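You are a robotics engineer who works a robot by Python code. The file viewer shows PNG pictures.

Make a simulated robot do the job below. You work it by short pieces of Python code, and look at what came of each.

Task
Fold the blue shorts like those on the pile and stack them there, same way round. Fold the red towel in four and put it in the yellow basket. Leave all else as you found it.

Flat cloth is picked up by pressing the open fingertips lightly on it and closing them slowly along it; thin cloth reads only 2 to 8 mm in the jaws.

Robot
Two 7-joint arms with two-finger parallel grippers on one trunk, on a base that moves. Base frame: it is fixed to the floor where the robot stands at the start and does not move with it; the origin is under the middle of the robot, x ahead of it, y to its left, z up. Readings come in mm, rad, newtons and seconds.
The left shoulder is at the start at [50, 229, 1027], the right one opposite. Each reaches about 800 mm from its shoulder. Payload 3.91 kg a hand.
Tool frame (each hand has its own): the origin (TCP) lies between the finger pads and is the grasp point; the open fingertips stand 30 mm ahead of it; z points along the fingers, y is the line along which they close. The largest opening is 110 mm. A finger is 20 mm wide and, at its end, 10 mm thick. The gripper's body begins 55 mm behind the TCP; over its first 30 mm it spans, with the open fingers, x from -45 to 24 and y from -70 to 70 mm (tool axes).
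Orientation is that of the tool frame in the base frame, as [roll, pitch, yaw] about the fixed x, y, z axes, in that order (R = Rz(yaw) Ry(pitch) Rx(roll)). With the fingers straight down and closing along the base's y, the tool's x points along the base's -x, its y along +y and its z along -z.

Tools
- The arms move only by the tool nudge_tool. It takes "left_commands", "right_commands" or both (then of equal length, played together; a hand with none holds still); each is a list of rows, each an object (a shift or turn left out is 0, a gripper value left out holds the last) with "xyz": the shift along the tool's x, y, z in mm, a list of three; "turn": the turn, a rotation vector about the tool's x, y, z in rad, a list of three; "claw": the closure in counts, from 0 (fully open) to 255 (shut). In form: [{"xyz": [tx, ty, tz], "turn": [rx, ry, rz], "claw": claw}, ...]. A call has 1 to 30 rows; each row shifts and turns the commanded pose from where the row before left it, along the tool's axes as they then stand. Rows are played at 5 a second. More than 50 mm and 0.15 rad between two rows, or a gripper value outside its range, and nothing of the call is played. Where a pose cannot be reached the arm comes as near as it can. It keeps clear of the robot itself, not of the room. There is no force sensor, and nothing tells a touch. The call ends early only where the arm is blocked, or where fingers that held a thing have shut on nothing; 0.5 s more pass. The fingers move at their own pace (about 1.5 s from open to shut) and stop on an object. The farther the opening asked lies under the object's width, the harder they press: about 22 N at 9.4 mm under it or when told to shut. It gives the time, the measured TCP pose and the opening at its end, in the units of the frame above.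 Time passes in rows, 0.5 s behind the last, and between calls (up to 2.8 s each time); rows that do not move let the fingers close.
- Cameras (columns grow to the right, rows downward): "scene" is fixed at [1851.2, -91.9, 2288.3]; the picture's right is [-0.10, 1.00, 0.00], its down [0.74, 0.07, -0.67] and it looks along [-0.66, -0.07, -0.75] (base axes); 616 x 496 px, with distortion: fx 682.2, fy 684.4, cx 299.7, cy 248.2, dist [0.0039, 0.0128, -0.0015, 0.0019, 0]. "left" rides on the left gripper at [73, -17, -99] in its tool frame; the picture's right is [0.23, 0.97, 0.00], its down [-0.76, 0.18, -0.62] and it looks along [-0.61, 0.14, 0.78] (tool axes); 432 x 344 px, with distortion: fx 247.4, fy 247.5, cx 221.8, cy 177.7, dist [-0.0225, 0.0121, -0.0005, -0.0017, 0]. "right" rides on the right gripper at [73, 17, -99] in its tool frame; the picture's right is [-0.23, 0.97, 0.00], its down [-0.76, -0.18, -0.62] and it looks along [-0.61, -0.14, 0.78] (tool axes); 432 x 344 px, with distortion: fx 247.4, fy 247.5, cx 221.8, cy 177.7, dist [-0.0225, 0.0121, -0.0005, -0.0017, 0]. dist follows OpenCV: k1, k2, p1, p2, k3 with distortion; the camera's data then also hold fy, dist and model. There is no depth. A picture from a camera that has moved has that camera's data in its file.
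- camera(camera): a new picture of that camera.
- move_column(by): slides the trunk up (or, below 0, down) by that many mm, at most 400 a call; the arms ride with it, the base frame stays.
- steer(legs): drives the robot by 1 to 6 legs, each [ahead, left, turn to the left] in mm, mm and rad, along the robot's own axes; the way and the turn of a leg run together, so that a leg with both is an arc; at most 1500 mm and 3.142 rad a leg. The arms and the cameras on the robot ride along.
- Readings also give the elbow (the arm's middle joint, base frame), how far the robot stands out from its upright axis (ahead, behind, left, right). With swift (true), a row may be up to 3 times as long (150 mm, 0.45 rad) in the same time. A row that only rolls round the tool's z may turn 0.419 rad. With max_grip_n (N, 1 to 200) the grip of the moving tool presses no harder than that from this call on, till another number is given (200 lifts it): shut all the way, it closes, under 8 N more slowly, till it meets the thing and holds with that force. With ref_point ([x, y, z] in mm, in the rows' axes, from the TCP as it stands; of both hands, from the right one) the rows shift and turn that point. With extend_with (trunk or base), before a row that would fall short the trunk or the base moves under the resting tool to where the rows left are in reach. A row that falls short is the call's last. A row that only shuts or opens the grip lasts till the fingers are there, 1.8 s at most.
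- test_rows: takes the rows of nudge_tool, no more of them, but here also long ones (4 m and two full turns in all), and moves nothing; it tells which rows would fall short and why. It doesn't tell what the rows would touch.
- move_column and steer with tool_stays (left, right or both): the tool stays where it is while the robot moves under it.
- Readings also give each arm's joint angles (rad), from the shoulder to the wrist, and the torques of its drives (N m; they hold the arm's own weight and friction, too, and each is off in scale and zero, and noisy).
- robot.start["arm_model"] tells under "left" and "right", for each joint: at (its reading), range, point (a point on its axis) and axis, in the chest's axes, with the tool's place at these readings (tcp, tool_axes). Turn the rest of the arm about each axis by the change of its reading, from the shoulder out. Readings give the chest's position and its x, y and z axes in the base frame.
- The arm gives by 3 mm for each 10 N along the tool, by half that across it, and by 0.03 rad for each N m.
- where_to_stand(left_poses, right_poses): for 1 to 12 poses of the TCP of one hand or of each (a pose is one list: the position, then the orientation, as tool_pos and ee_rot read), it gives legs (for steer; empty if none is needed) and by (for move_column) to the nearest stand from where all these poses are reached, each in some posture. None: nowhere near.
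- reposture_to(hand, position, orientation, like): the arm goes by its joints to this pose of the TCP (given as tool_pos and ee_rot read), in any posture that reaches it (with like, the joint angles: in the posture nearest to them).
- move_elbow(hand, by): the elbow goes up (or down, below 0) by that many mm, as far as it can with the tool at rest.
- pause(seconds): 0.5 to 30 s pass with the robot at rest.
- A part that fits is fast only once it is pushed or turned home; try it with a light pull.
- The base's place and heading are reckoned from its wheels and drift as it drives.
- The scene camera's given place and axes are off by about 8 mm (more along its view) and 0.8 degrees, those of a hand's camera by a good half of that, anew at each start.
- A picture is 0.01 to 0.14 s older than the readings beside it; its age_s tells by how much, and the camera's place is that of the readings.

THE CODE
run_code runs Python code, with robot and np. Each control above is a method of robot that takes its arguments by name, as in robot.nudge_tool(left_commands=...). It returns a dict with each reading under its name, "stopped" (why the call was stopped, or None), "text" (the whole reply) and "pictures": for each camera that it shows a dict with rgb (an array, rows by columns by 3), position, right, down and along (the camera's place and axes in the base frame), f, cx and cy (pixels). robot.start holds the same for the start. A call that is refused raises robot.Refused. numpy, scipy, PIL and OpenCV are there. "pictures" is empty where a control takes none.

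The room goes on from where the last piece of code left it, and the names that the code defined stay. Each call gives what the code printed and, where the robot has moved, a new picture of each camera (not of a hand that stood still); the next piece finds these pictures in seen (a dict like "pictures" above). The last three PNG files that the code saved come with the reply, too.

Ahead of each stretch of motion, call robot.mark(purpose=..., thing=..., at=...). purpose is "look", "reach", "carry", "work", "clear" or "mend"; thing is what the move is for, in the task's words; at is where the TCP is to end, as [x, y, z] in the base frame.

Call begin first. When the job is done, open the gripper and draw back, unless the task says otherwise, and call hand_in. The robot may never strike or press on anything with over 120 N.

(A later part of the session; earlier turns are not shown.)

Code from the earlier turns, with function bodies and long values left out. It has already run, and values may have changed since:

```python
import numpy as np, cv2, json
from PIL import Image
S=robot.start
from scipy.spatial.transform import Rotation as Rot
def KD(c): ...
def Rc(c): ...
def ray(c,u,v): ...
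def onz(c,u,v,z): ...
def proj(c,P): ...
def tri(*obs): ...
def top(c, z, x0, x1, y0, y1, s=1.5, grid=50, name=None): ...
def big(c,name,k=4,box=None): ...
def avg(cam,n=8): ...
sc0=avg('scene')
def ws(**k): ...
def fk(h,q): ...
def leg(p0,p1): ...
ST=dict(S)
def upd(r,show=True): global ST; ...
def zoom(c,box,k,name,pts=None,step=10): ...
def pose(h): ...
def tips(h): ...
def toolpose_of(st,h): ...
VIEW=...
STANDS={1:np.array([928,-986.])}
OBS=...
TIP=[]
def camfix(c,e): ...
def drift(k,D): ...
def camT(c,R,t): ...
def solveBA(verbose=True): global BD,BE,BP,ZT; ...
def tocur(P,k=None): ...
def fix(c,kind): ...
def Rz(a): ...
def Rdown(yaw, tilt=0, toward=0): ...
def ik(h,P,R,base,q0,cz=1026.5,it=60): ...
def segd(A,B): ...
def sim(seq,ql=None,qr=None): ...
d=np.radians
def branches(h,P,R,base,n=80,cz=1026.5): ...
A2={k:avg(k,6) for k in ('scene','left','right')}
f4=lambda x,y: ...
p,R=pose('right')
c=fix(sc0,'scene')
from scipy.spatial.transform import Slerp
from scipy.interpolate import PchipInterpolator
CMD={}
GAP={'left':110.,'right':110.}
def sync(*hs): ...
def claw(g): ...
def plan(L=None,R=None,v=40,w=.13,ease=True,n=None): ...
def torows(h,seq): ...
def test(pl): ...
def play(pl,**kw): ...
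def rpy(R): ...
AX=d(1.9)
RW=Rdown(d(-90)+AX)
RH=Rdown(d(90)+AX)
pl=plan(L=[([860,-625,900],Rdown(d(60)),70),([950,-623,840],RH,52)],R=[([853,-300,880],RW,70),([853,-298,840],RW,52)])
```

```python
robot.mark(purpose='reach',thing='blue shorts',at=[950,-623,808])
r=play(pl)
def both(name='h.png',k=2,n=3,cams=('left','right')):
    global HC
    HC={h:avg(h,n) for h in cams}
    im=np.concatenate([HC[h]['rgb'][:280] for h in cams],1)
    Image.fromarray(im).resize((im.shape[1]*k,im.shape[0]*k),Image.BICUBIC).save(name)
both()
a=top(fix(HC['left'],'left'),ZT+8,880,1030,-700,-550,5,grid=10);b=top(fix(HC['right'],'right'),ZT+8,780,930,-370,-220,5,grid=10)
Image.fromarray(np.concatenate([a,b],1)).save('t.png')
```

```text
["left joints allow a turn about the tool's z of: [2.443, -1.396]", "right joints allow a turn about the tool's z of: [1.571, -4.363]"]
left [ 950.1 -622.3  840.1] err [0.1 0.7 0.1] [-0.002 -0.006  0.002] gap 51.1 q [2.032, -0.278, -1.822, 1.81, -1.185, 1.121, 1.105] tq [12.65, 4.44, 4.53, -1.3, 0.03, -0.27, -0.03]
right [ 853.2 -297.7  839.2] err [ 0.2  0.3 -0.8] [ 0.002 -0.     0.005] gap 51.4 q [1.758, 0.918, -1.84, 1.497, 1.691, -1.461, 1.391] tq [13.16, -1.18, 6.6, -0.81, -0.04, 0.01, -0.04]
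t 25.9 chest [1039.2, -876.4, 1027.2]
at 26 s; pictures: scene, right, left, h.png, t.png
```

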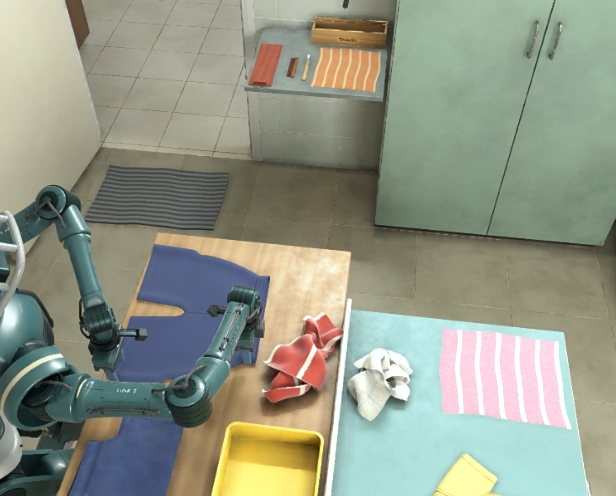

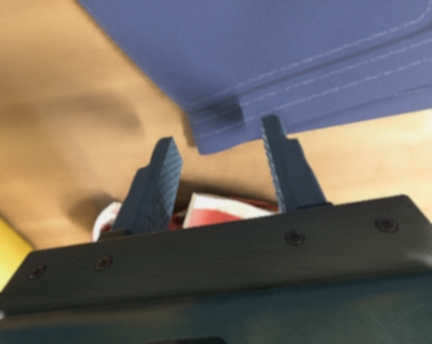

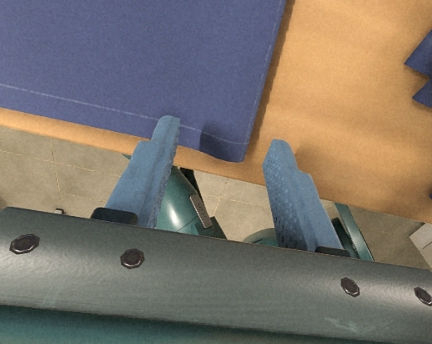

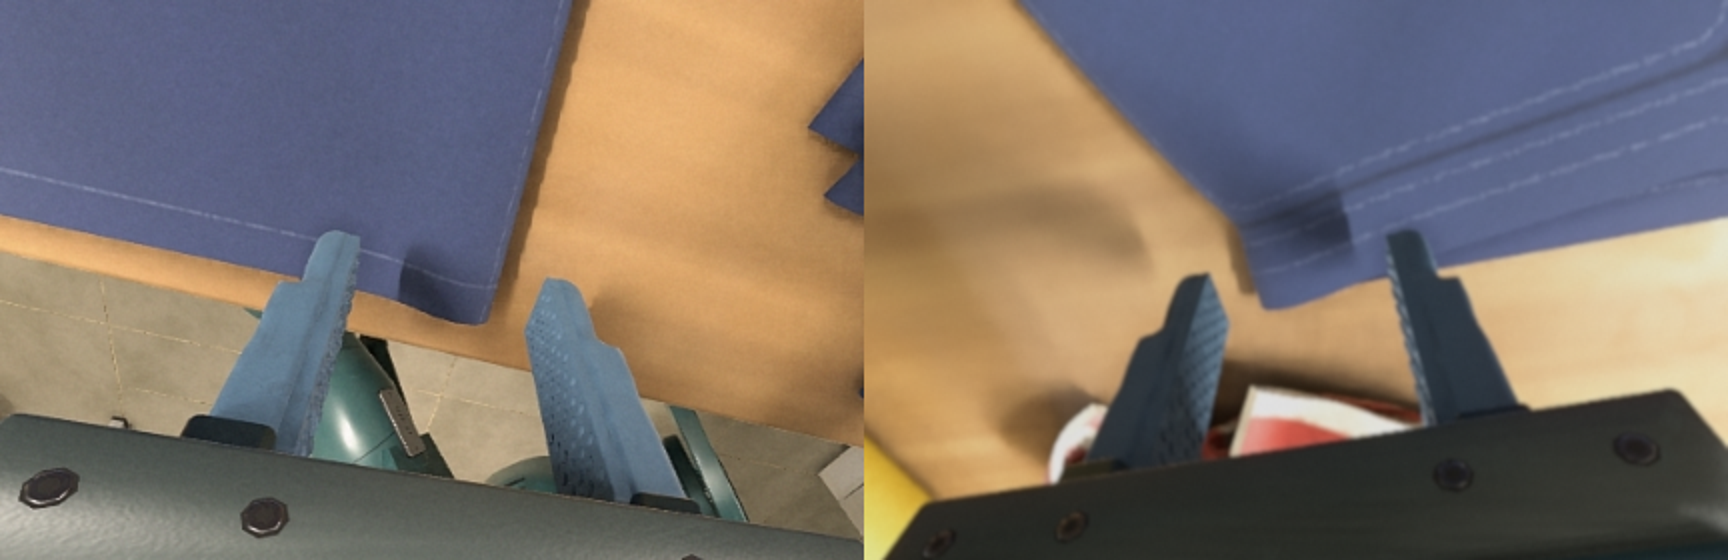

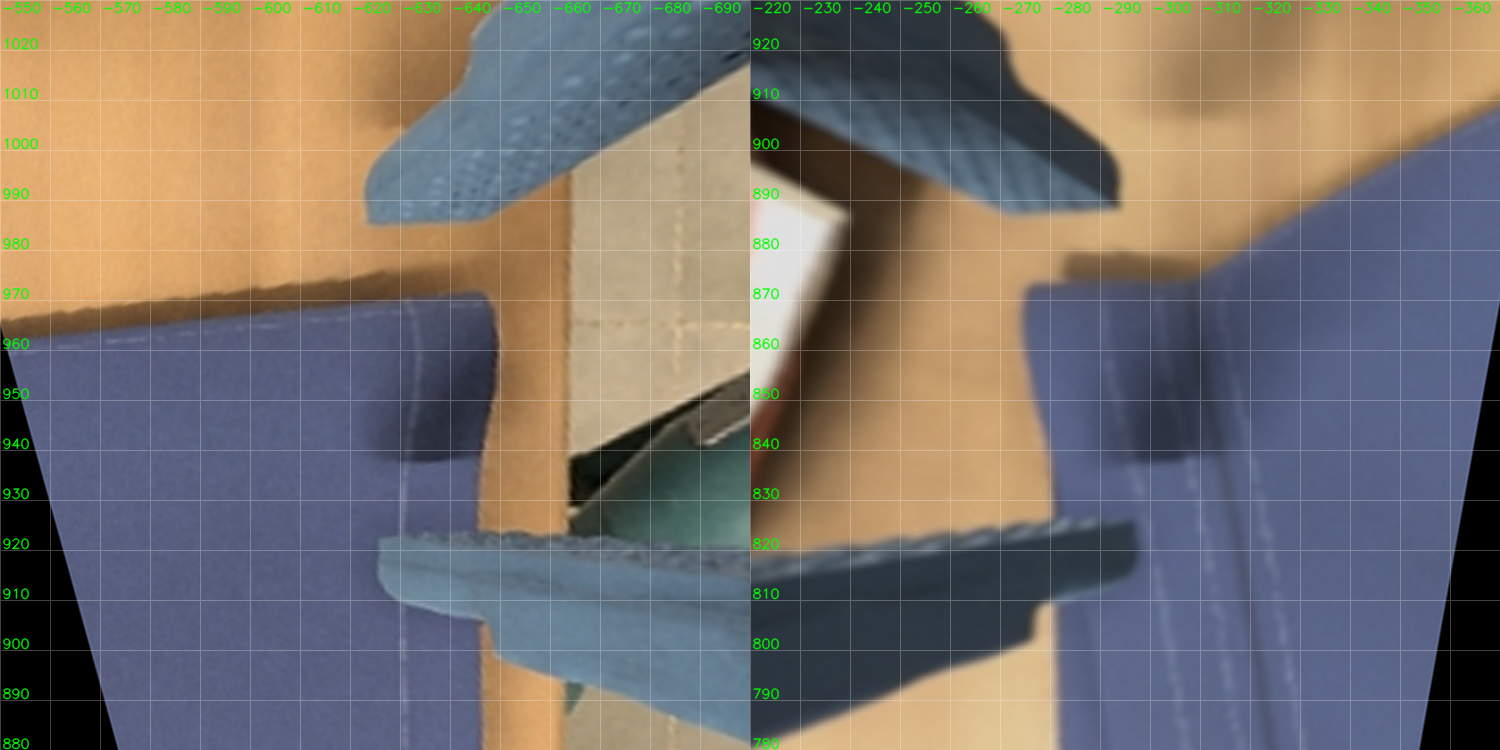

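```python
pl=plan(L=[([951.5,-625,808],RH,52)],R=[([854,-297,808],RW,52)],v=10)
r=play(pl);both()
```

```text
["left joints allow a turn about the tool's z of: [4.189, -1.222]", "right joints allow a turn about the tool's z of: [1.571, -4.363]"]
left [ 951.9 -624.2  813.5] err [0.4 0.8 5.5] [0.003 0.006 0.002] gap 51.4 q [2.0, -0.312, -1.881, 1.812, -1.239, 1.07, 1.138] tq [9.35, 1.16, 1.57, -0.4, 0.62, -0.56, 0.15]
right [ 853.9 -297.6  813. ] err [-0.1 -0.6  5. ] [0.007 0.009 0.006] gap 51.1 q [1.702, 0.922, -1.845, 1.497, 1.66, -1.4, 1.393] tq [9.01, -0.8, 3.77, 0.0, -0.1, 0.15, -0.05]
t 27.3 chest [1040.0, -876.9, 1027.4]
at 27 s; pictures: scene, right, left, h.png
```

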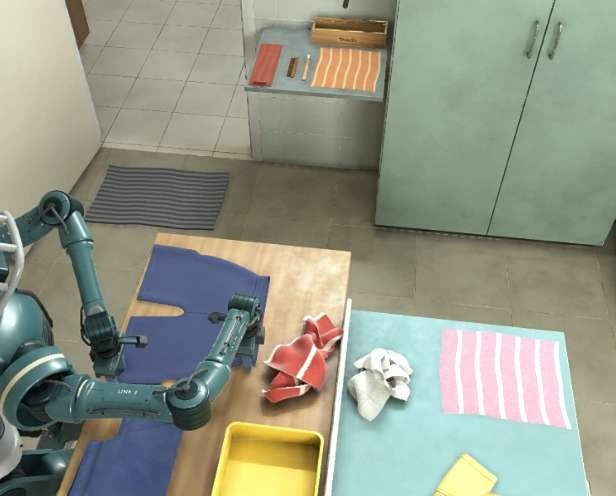

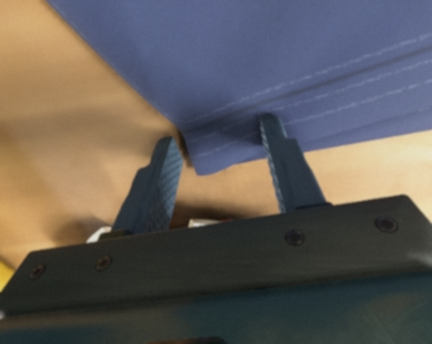

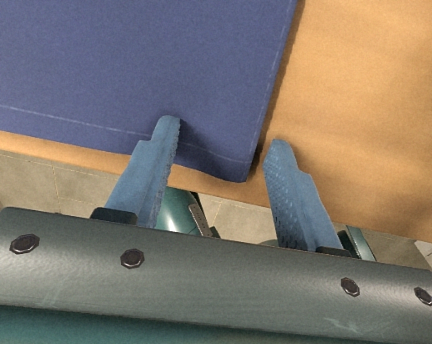

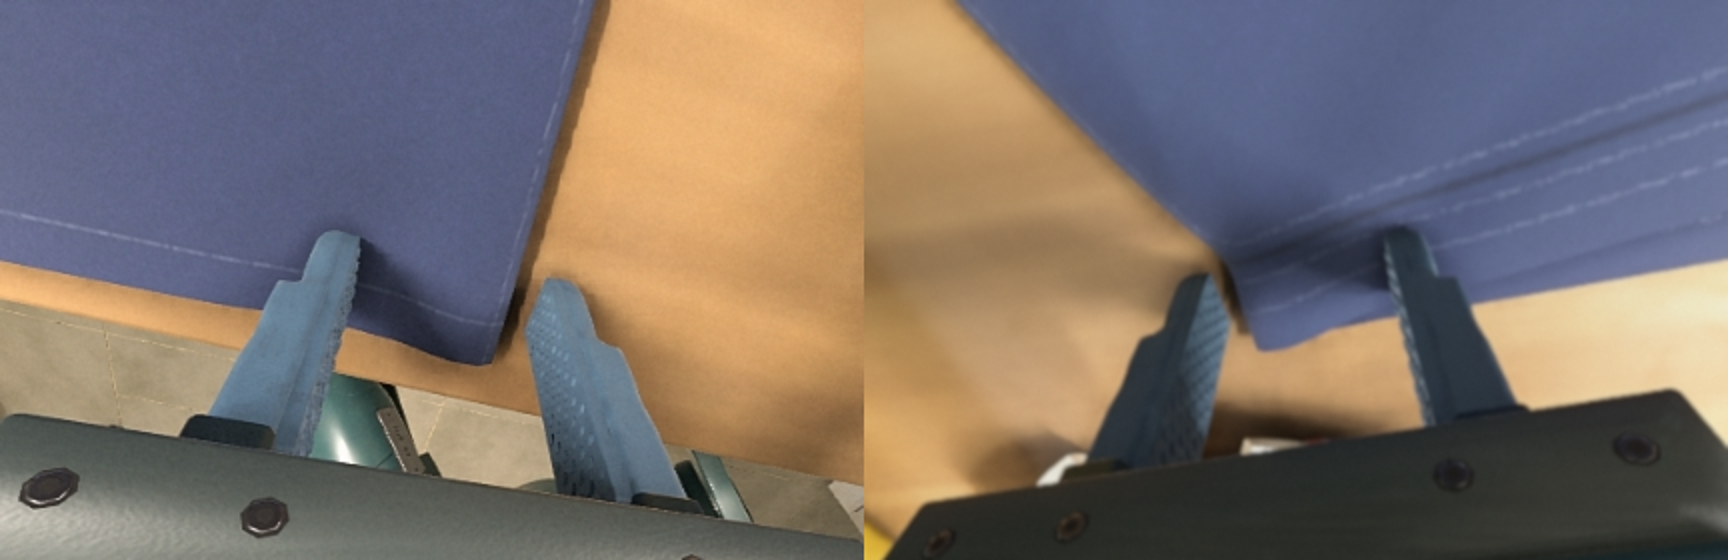

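```python
def pinchplan(spec,g1=0,step=4,gend=10,dz=0):
    """spec: hand -> (unit vector of TCP drift in base, fraction 0..1 of half the closing)"""
    out={};N=max(int(np.ceil((GAP[h]-max(g1,gend))/step)) for h in spec)
    for h,(u,fr) in spec.items():
        p,R=CMD[h];g0=GAP[h];seq=[]
        for g in np.linspace(g0,max(g1,gend),N+1)[1:]:
            seq.append((p+np.array(u)*fr*(g0-g)/2+[0,0,dz],R,g))
        if g1<gend:
            P=p+np.array(u)*fr*(g0-gend+3)/2+[0,0,dz];seq+=[(P,R,g1),(P,R,g1)]
        out[h]=seq
    return out
ux=np.array([-np.cos(AX),-np.sin(AX),0])
robot.mark(purpose='work',thing='blue shorts',at=[929,-626,812])
r=play(pinchplan({'left':(ux,1),'right':(ux,1)},g1=28,dz=1.5));both()
```

```text
["left joints allow a turn about the tool's z of: [4.189, -1.396]", "right joints allow a turn about the tool's z of: [1.571, -4.363]"]
left [ 941.9 -624.7  813.8] err [2.4 0.7 4.3] [ 0.007  0.002 -0.002] gap 27.4 q [1.998, -0.283, -1.892, 1.829, -1.246, 1.063, 1.121] tq [10.58, 3.08, 0.97, -0.02, 0.26, 0.13, -0.02]
right [ 842.2 -297.7  813.7] err [ 0.2 -0.3  4.2] [0.007 0.006 0.006] gap 27.8 q [1.712, 0.88, -1.864, 1.463, 1.677, -1.395, 1.393] tq [10.64, -0.99, 4.35, -0.42, -0.13, 0.22, 0.02]
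t 29.2 chest [1040.1, -876.7, 1027.2]
at 29 s; pictures: scene, right, left, h.png
```

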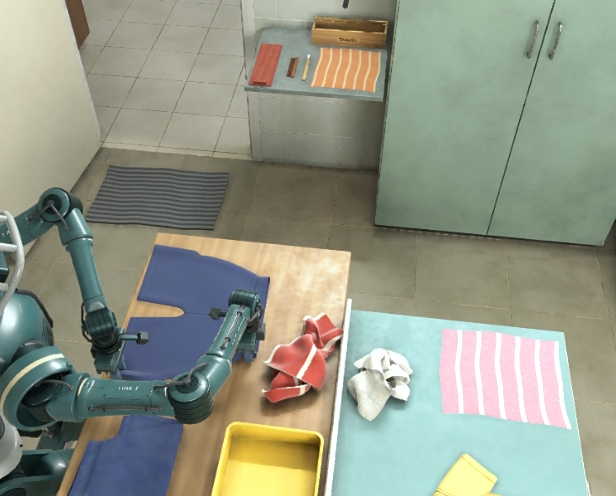

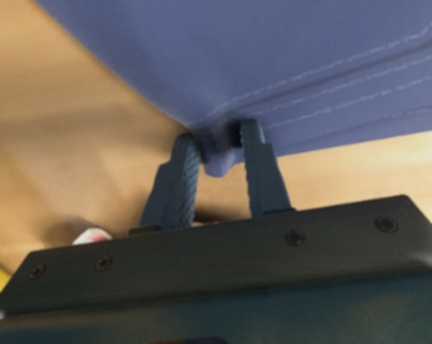

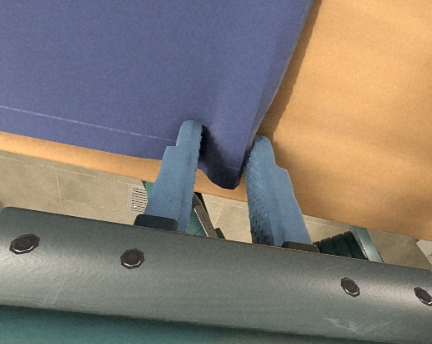

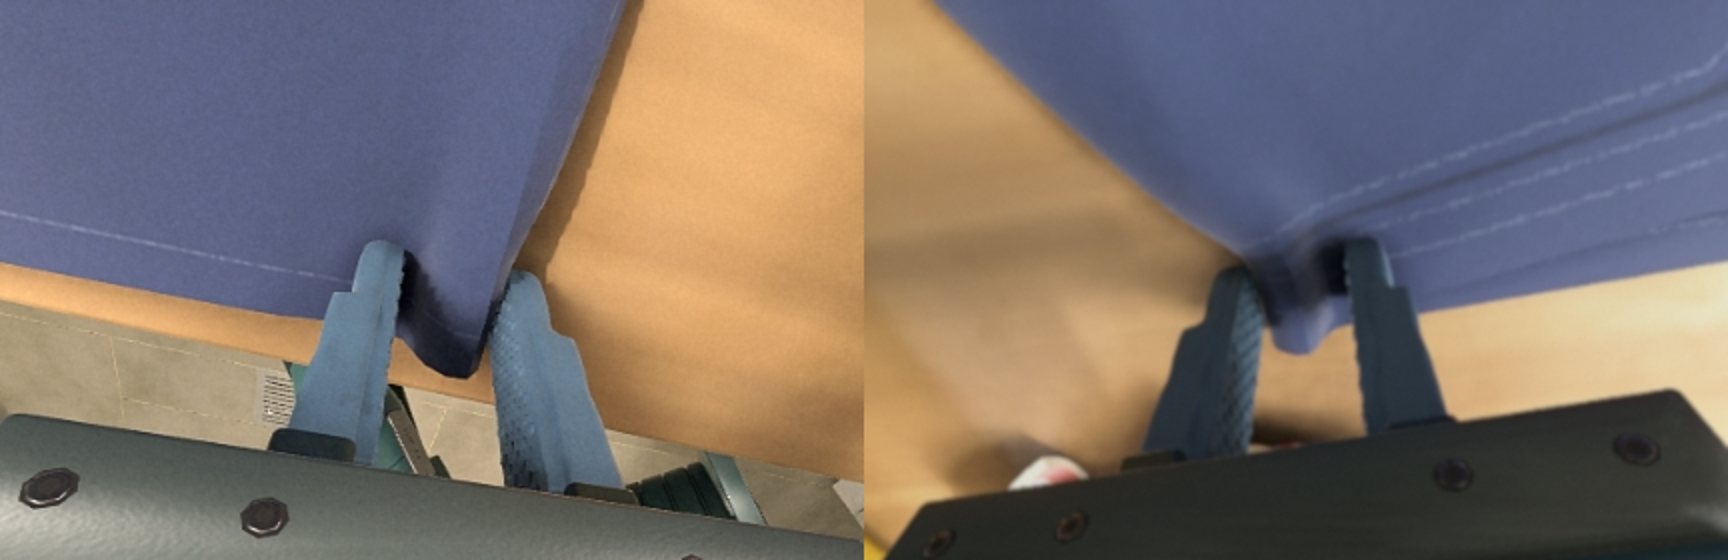

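```python
r=play(pinchplan({'left':(ux,1),'right':(ux,1)},g1=0,dz=1.5));both()
```

```text
["left joints allow a turn about the tool's z of: [4.014, -1.745]", "right joints allow a turn about the tool's z of: [1.571, -4.363]"]
left [ 930.4 -624.9  813.9] err [1.4 0.8 2.9] [ 0.003 -0.001  0.001] gap 3.7 q [1.995, -0.25, -1.901, 1.836, -1.244, 1.063, 1.098] tq [11.39, 2.24, 1.82, -0.8, 0.07, 0.19, -0.05]
right [ 832.4 -298.5  814.4] err [ 0.9 -0.8  3.4] [ 0.002 -0.     0.006] gap 5.9 q [1.707, 0.845, -1.857, 1.422, 1.688, -1.403, 1.389] tq [11.0, -0.95, 4.64, -1.48, -0.45, 0.38, 0.0]
t 31.0 chest [1039.9, -876.7, 1027.2]
at 31 s; pictures: scene, right, left, h.png
```

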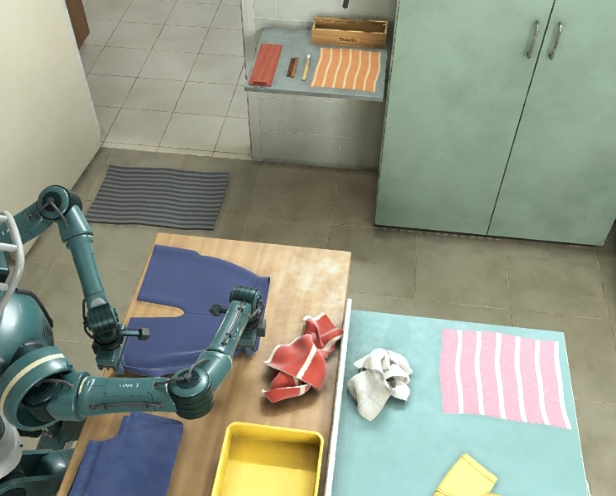

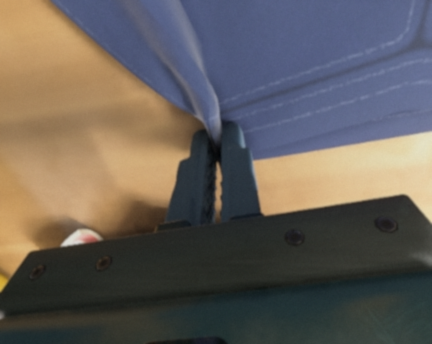

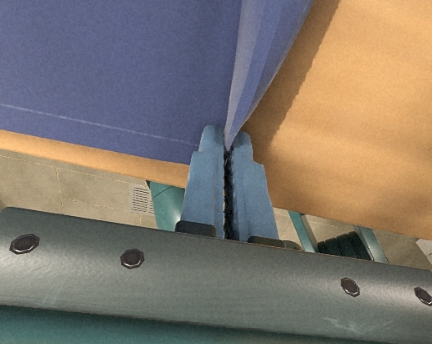

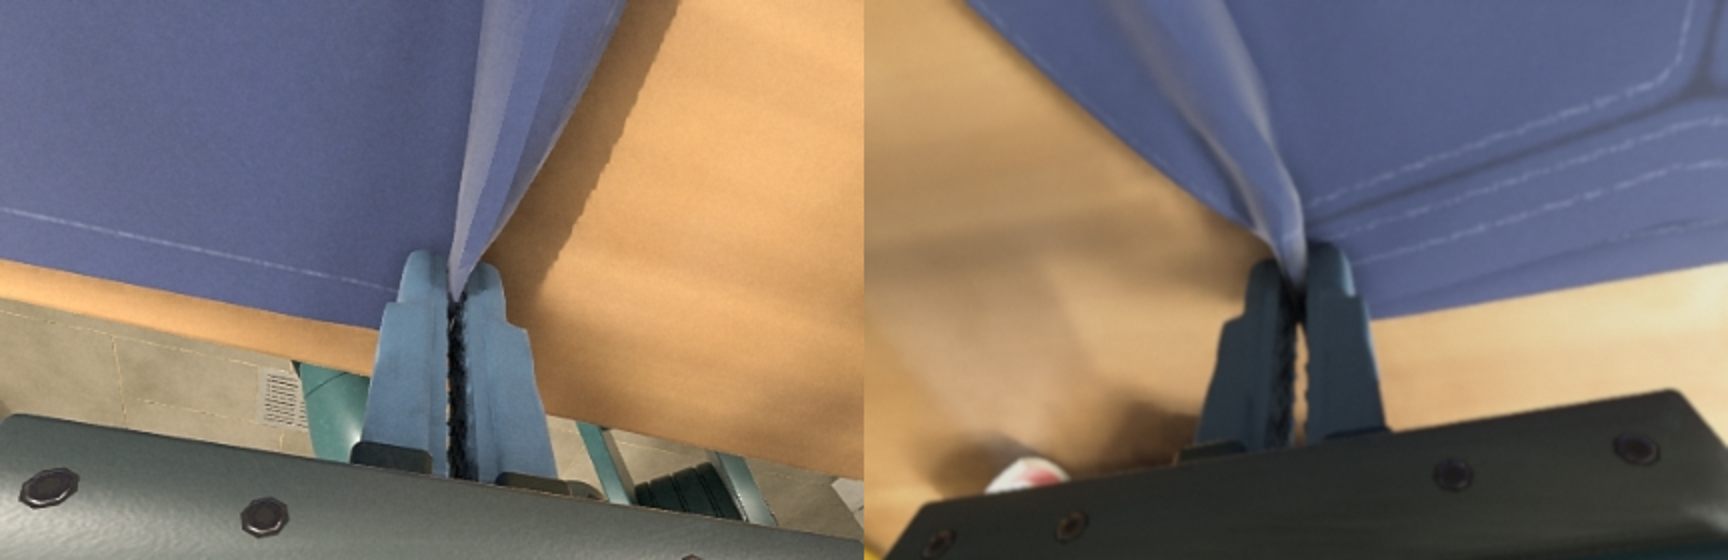

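```python
ZT0=781.
nx=np.array([np.cos(AX),np.sin(AX),0]);ez=np.array([0,0,1.])
CL=np.array([730.8,-632.,ZT0+2]);CR=np.array([720.,-302.,ZT0+2])
def tip2tcp(P,R): return np.array(P,float)-30*R[:,2]
def at(C,s,h,R,g=None): return (tip2tcp(C+s*nx+h*ez,R),R,g)
print(at(CL,199,0,RH)[0],at(CR,112,0,RW)[0])
pl=plan(L=[at(CL,185,45,RH),at(CL,150,105,RH),at(CL,95,148,RH)],R=[at(CR,106,22,RW),at(CR,95,45,RW),at(CR,80,66,RW)],v=22)
robot.mark(purpose='work',thing='blue shorts',at=[530,-638,825])
r=play(pl);both()
```

```text
[ 929.69059297 -625.4021195   813.        ] [ 831.93842419 -298.28662002  813.        ]
["left joints allow a turn about the tool's z of: [3.84, -2.967]", "right joints allow a turn about the tool's z of: [1.571, -4.363]"]
left [ 825.8 -628.3  961.5] err [0.1 0.6 0.5] [ 0.    -0.002  0.   ] gap 3.7 q [2.133, 0.12, -1.7, 1.799, -1.031, 1.405, 0.759] tq [15.5, 2.25, 4.44, -1.82, 0.13, -0.1, 0.03]
right [ 799.8 -299.8  879.3] err [-0.2 -0.5  0.3] [ 0.003 -0.001  0.006] gap 5.9 q [1.799, 0.738, -1.813, 1.304, 1.752, -1.532, 1.374] tq [14.34, -1.07, 6.31, -1.3, -0.17, 0.02, -0.01]
t 33.3 chest [1039.3, -876.0, 1027.4]
at 33 s; pictures: scene, right, left, h.png
```

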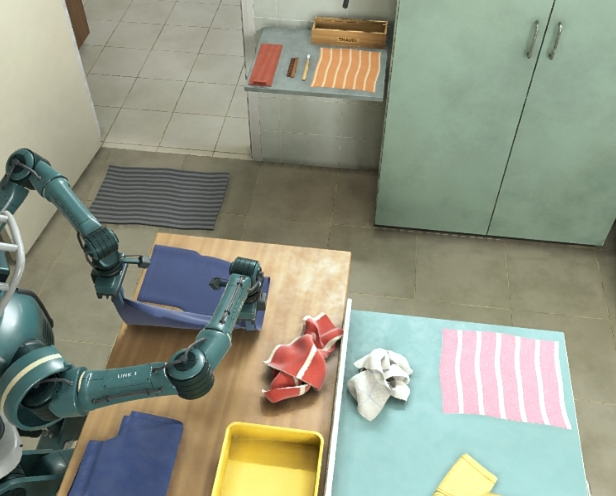

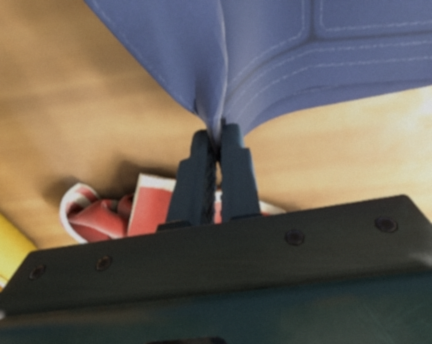

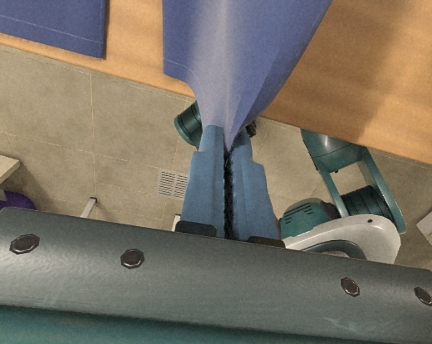

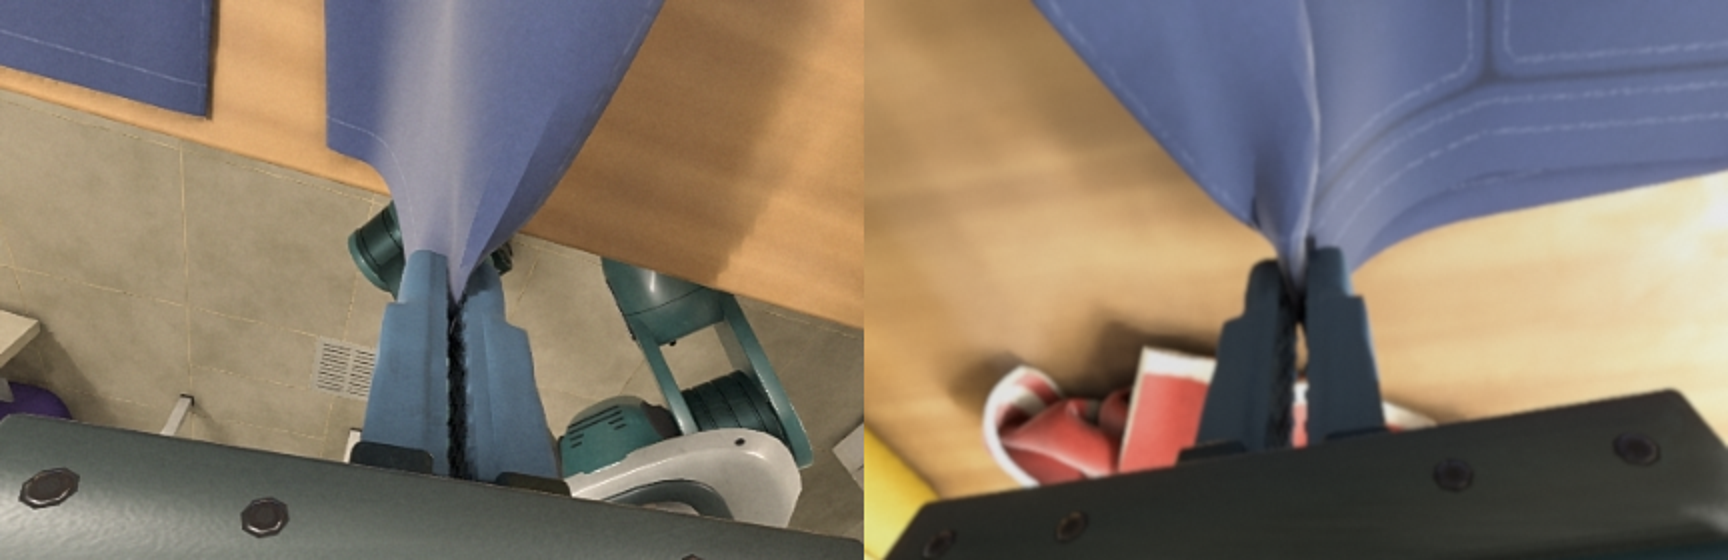

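```python
def drive(dx,dy,dth=0,**kw):
    b=ST['robot x, y, heading'];r=upd(robot.steer(legs=[leg(b,[b[0]+dx,b[1]+dy,b[2]+dth])],**kw))
    print([l for l in r['text'].split('\n') if l.split(':')[0] not in S]);sync();return r
r=drive(-160,-5);both()
SC=avg('scene',3);zoom(SC,(90,220,290,400),6,'z.png')
```

```text
stopped: None t 35.2
left [668.2, -631.8, 960.7] [3.14, 0.0, 1.606] gap 3.7
right [641.5, -303.1, 879.1] [-3.14, 0.003, -1.532] gap 5.9
base [882.6, -881.1, 2.44] chest [882.2, -879.2, 1027.3]
[]
at 35 s; pictures: scene, right, left, h.png, z.png
```

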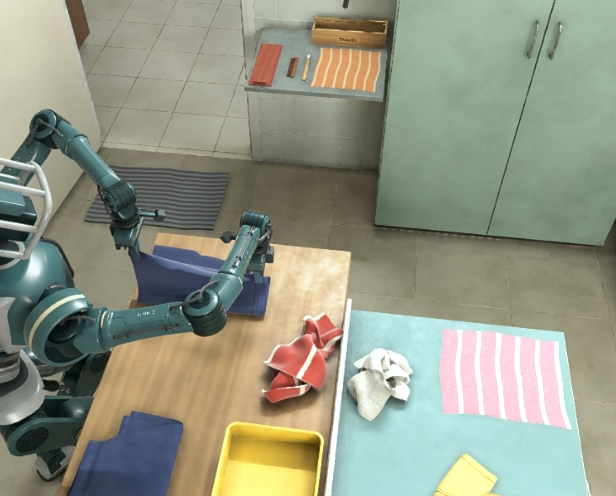

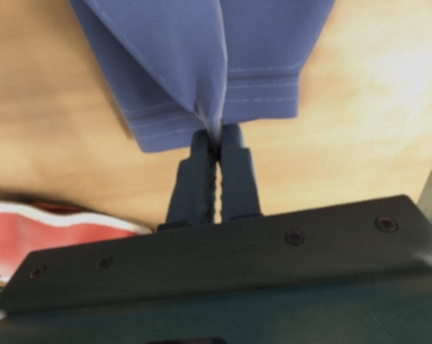

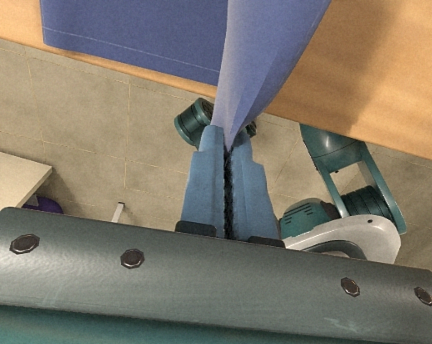

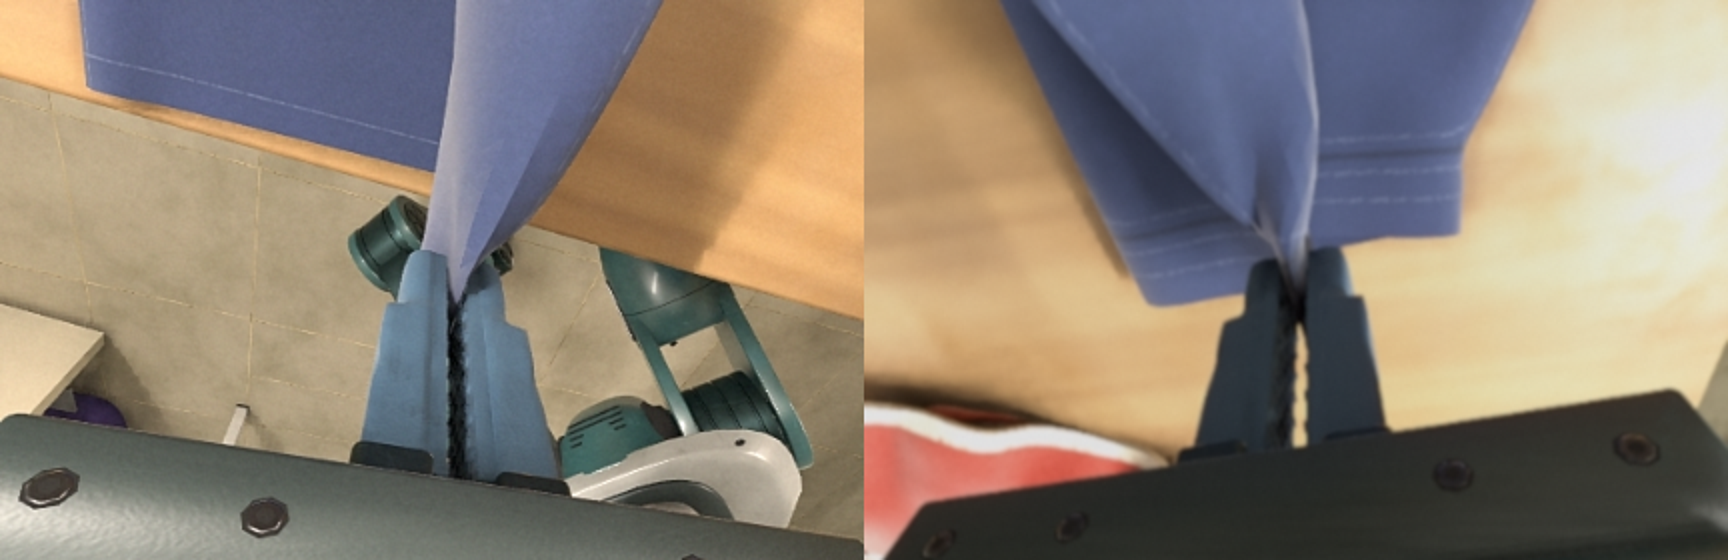

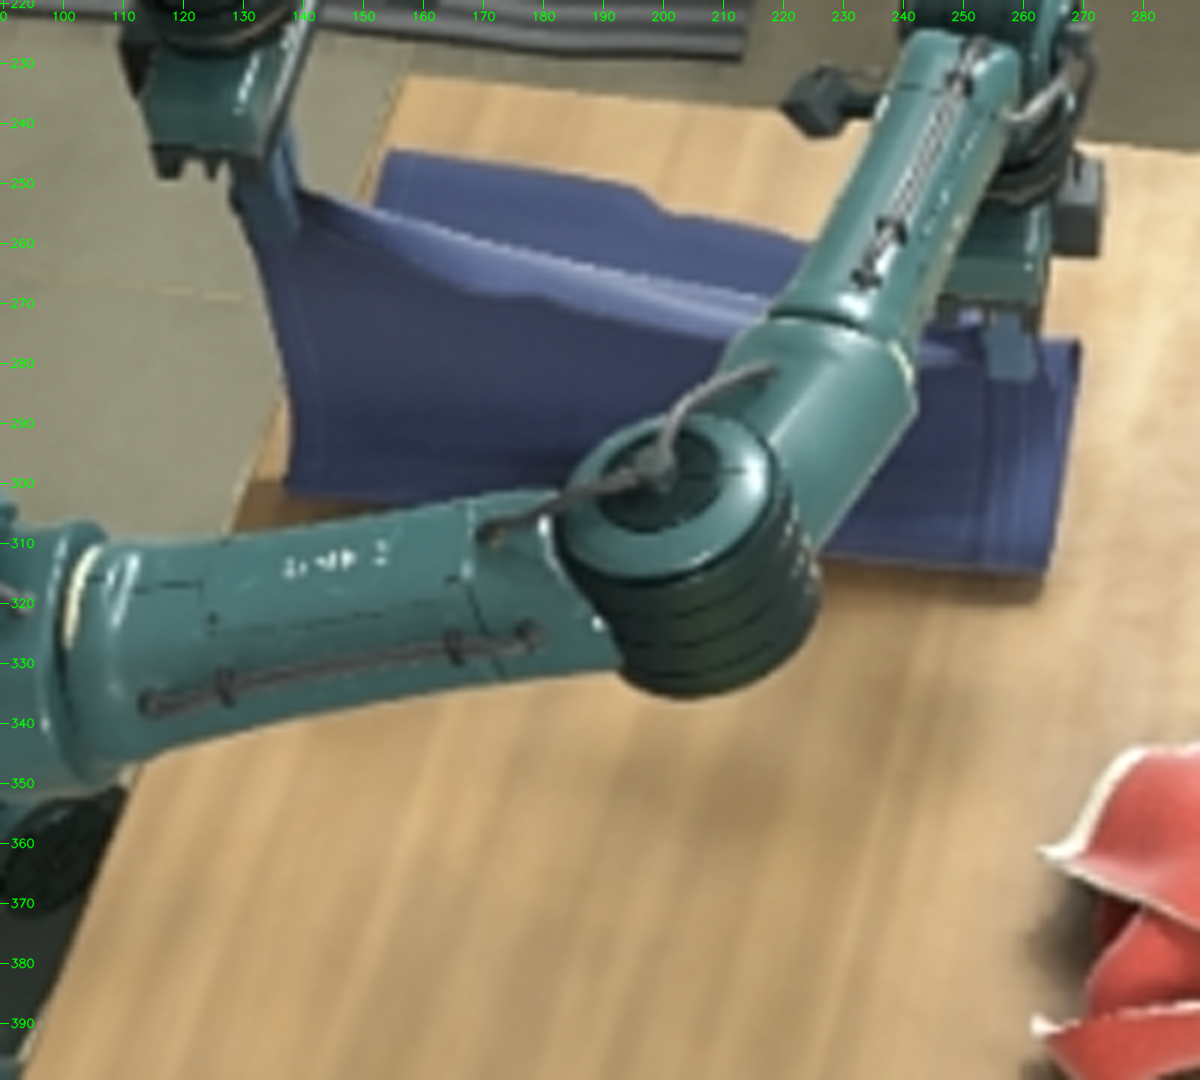

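```python
print('w-',onz(fix(HC['right'],'right'),298,117,ZT0+10).round(1),'h-',onz(fix(HC['left'],'left'),43,45,ZT0+10).round(1))
print('fold',onz(fix(HC['right'],'right'),142,151,ZT0+15).round(1))
RHt=lambda a:Rdown(d(90)+AX,d(a),AX)
RWt=lambda a:Rdown(d(-90)+AX,d(a),AX)
pl=plan(L=[at(CL,-120,115,RHt(12)),at(CL,-170,62,RHt(24)),at(CL,-194,20,RHt(32))],R=[at(CR,-90,52,RWt(9)),at(CR,-100,36,RWt(18)),at(CR,-108,20,RWt(25))],v=22)
r=test(pl)
```

```text
w- [ 581.4 -280.3  791. ] h- [ 495.5 -653.1  791. ]
fold [ 716.9 -274.6  796. ]
11 rows; test: every row is in reach
at 35 s; pictures: scene
```

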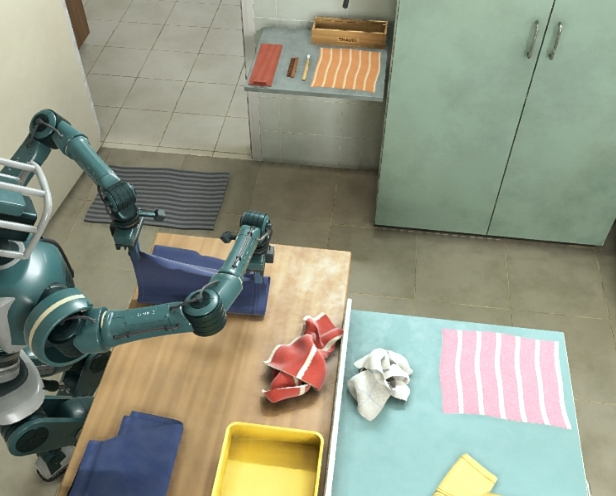

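```python
CL2=CL+[0,4,0];CR2=CR+[0,4,0]
pl=plan(L=[at(CL2,-120,115,RHt(12)),at(CL2,-170,62,RHt(24)),at(CL2,-193,18,RHt(32))],R=[at(CR2,-87,52,RWt(9)),at(CR2,-94,36,RWt(18)),at(CR2,-99,18,RWt(25))],v=22)
r=play(pl);both()
SC=avg('scene',3);zoom(SC,(90,200,290,380),6,'z.png')
```

```text
["left joints allow a turn about the tool's z of: [3.142, -3.491]", "right joints allow a turn about the tool's z of: [1.745, -4.189]"]
left [ 522.  -634.5  827.1] err [-0.   0.4  0.7] [-0.002  0.002 -0.002] gap 3.7 q [1.606, 0.471, -1.745, 1.496, -0.965, 1.346, 0.068] tq [20.46, 0.3, 5.08, -0.25, 0.53, 0.07, 0.01]
right [ 607.9 -302.5  828.3] err [-0.5 -0.8  0.1] [ 0.    -0.    -0.001] gap 5.9 q [1.634, 0.269, -1.929, 0.642, 1.716, -1.824, 1.171] tq [17.35, 0.52, 2.97, -2.09, -0.61, -0.42, -0.05]
t 38.1 chest [881.9, -879.3, 1027.3]
at 38 s; pictures: scene, right, left, h.png, z.png
```

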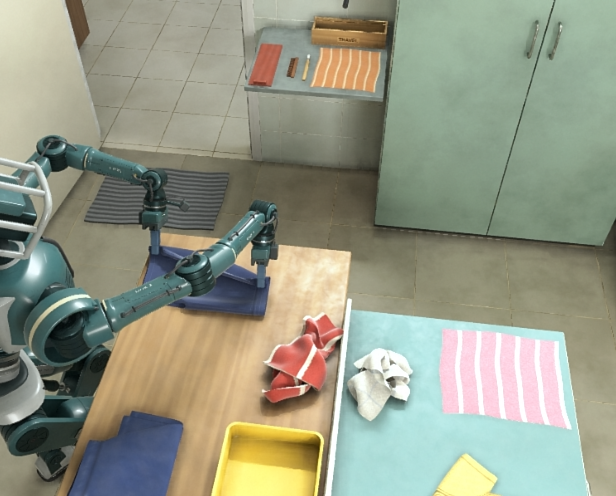

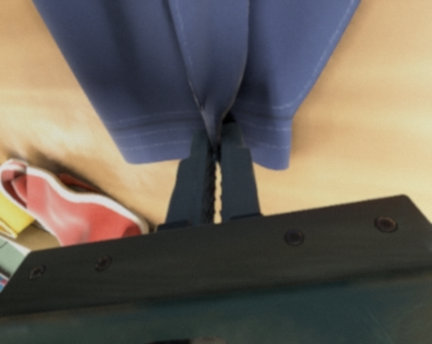

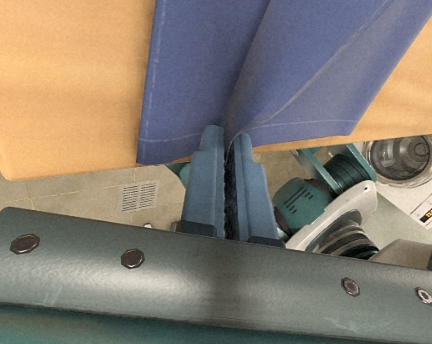

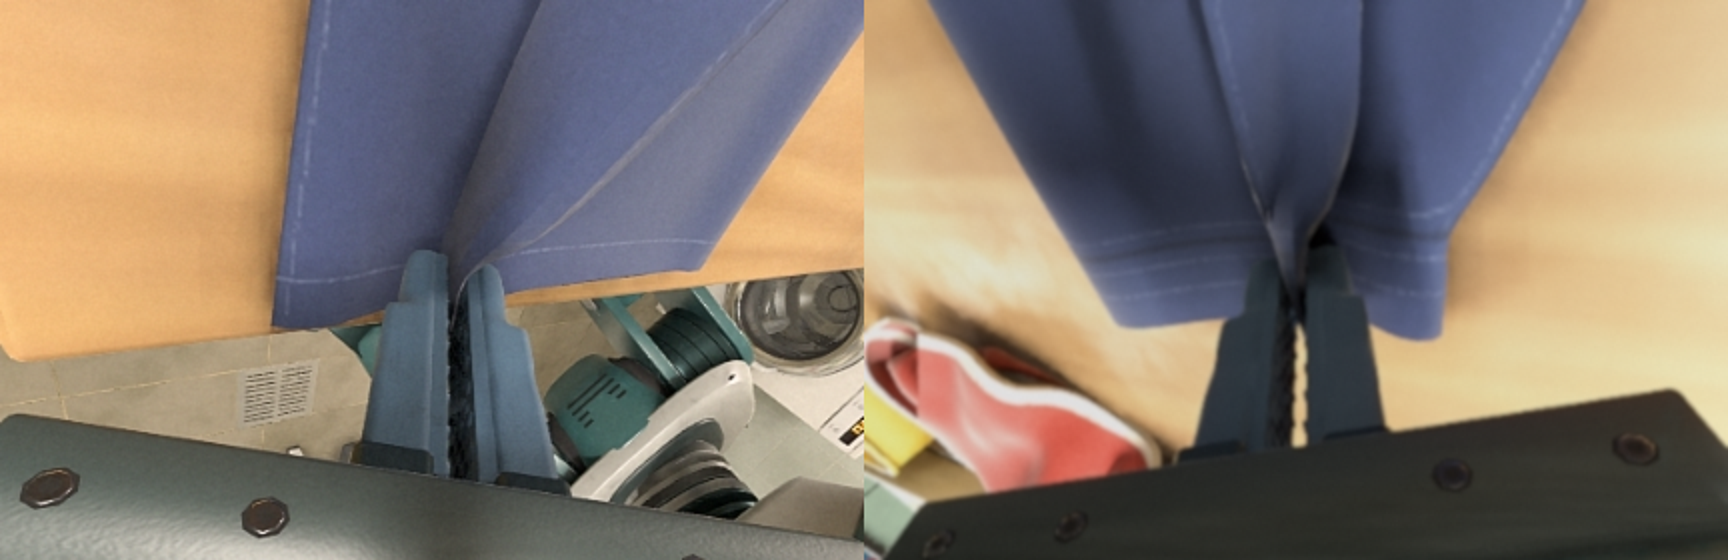

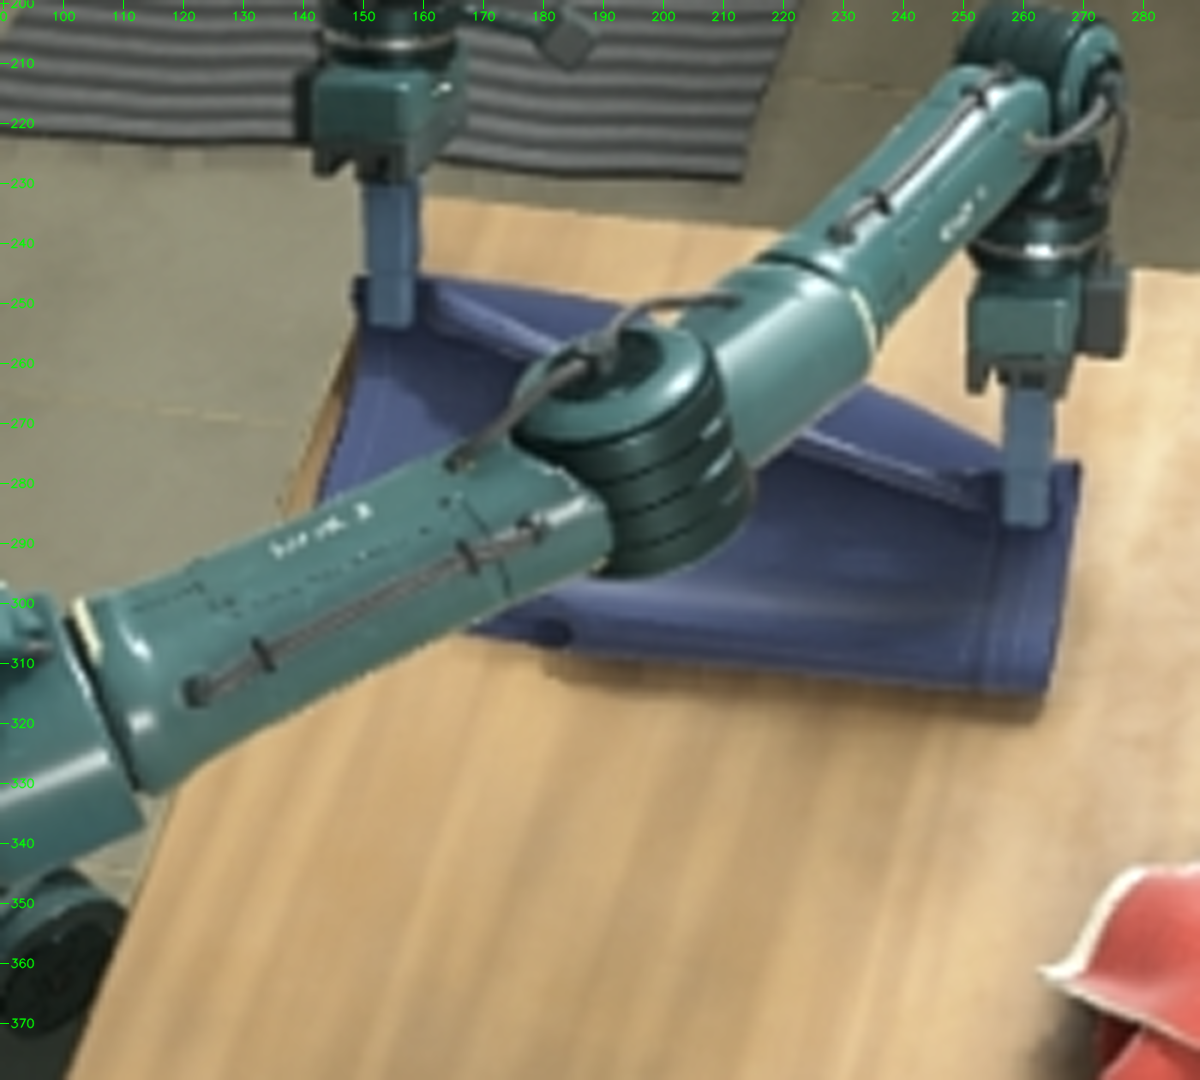

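```python
robot.mark(purpose='clear',thing='blue shorts',at=[520,-635,920])
pl=plan(L=[at(CL2,-196,22,RHt(30),22),at(CL2,-208,30,RHt(26),45),at(CL2,-222,55,RHt(18),60),at(CL2,-215,110,RHt(5),60)],
        R=[at(CR2,-102,22,RWt(23),22),at(CR2,-114,28,RWt(18),45),at(CR2,-128,52,RWt(10),60),at(CR2,-120,110,RWt(0),60)],v=14,w=.06)
r=test(pl)
if 'every row' in r['text']:
    r=play(pl);both()
    SC=avg('scene',3);zoom(SC,(90,200,290,380),6,'z.png')
```

```text
10 rows; test: every row is in reach
["left joints allow a turn about the tool's z of: [3.316, -3.142]", "right joints allow a turn about the tool's z of: [1.745, -4.189]"]
left [ 513.4 -635.1  923.7] err [0.1 0.1 0.8] [-0.     0.005  0.   ] gap 59.6 q [1.955, 0.401, -1.796, 1.651, -1.145, 1.45, 0.347] tq [18.48, 0.19, 5.15, -1.47, 0.23, -0.14, 0.02]
right [ 600.1 -302.   923. ] err [ 0. -0. -0.] [ 0.    -0.004 -0.   ] gap 59.6 q [1.826, 0.578, -1.765, 1.072, 1.782, -1.628, 1.319] tq [15.62, -1.28, 5.51, -1.45, 0.05, -0.11, -0.06]
t 40.5 chest [881.9, -879.4, 1027.8]
at 40 s; pictures: scene, right, left, h.png, z.png
```

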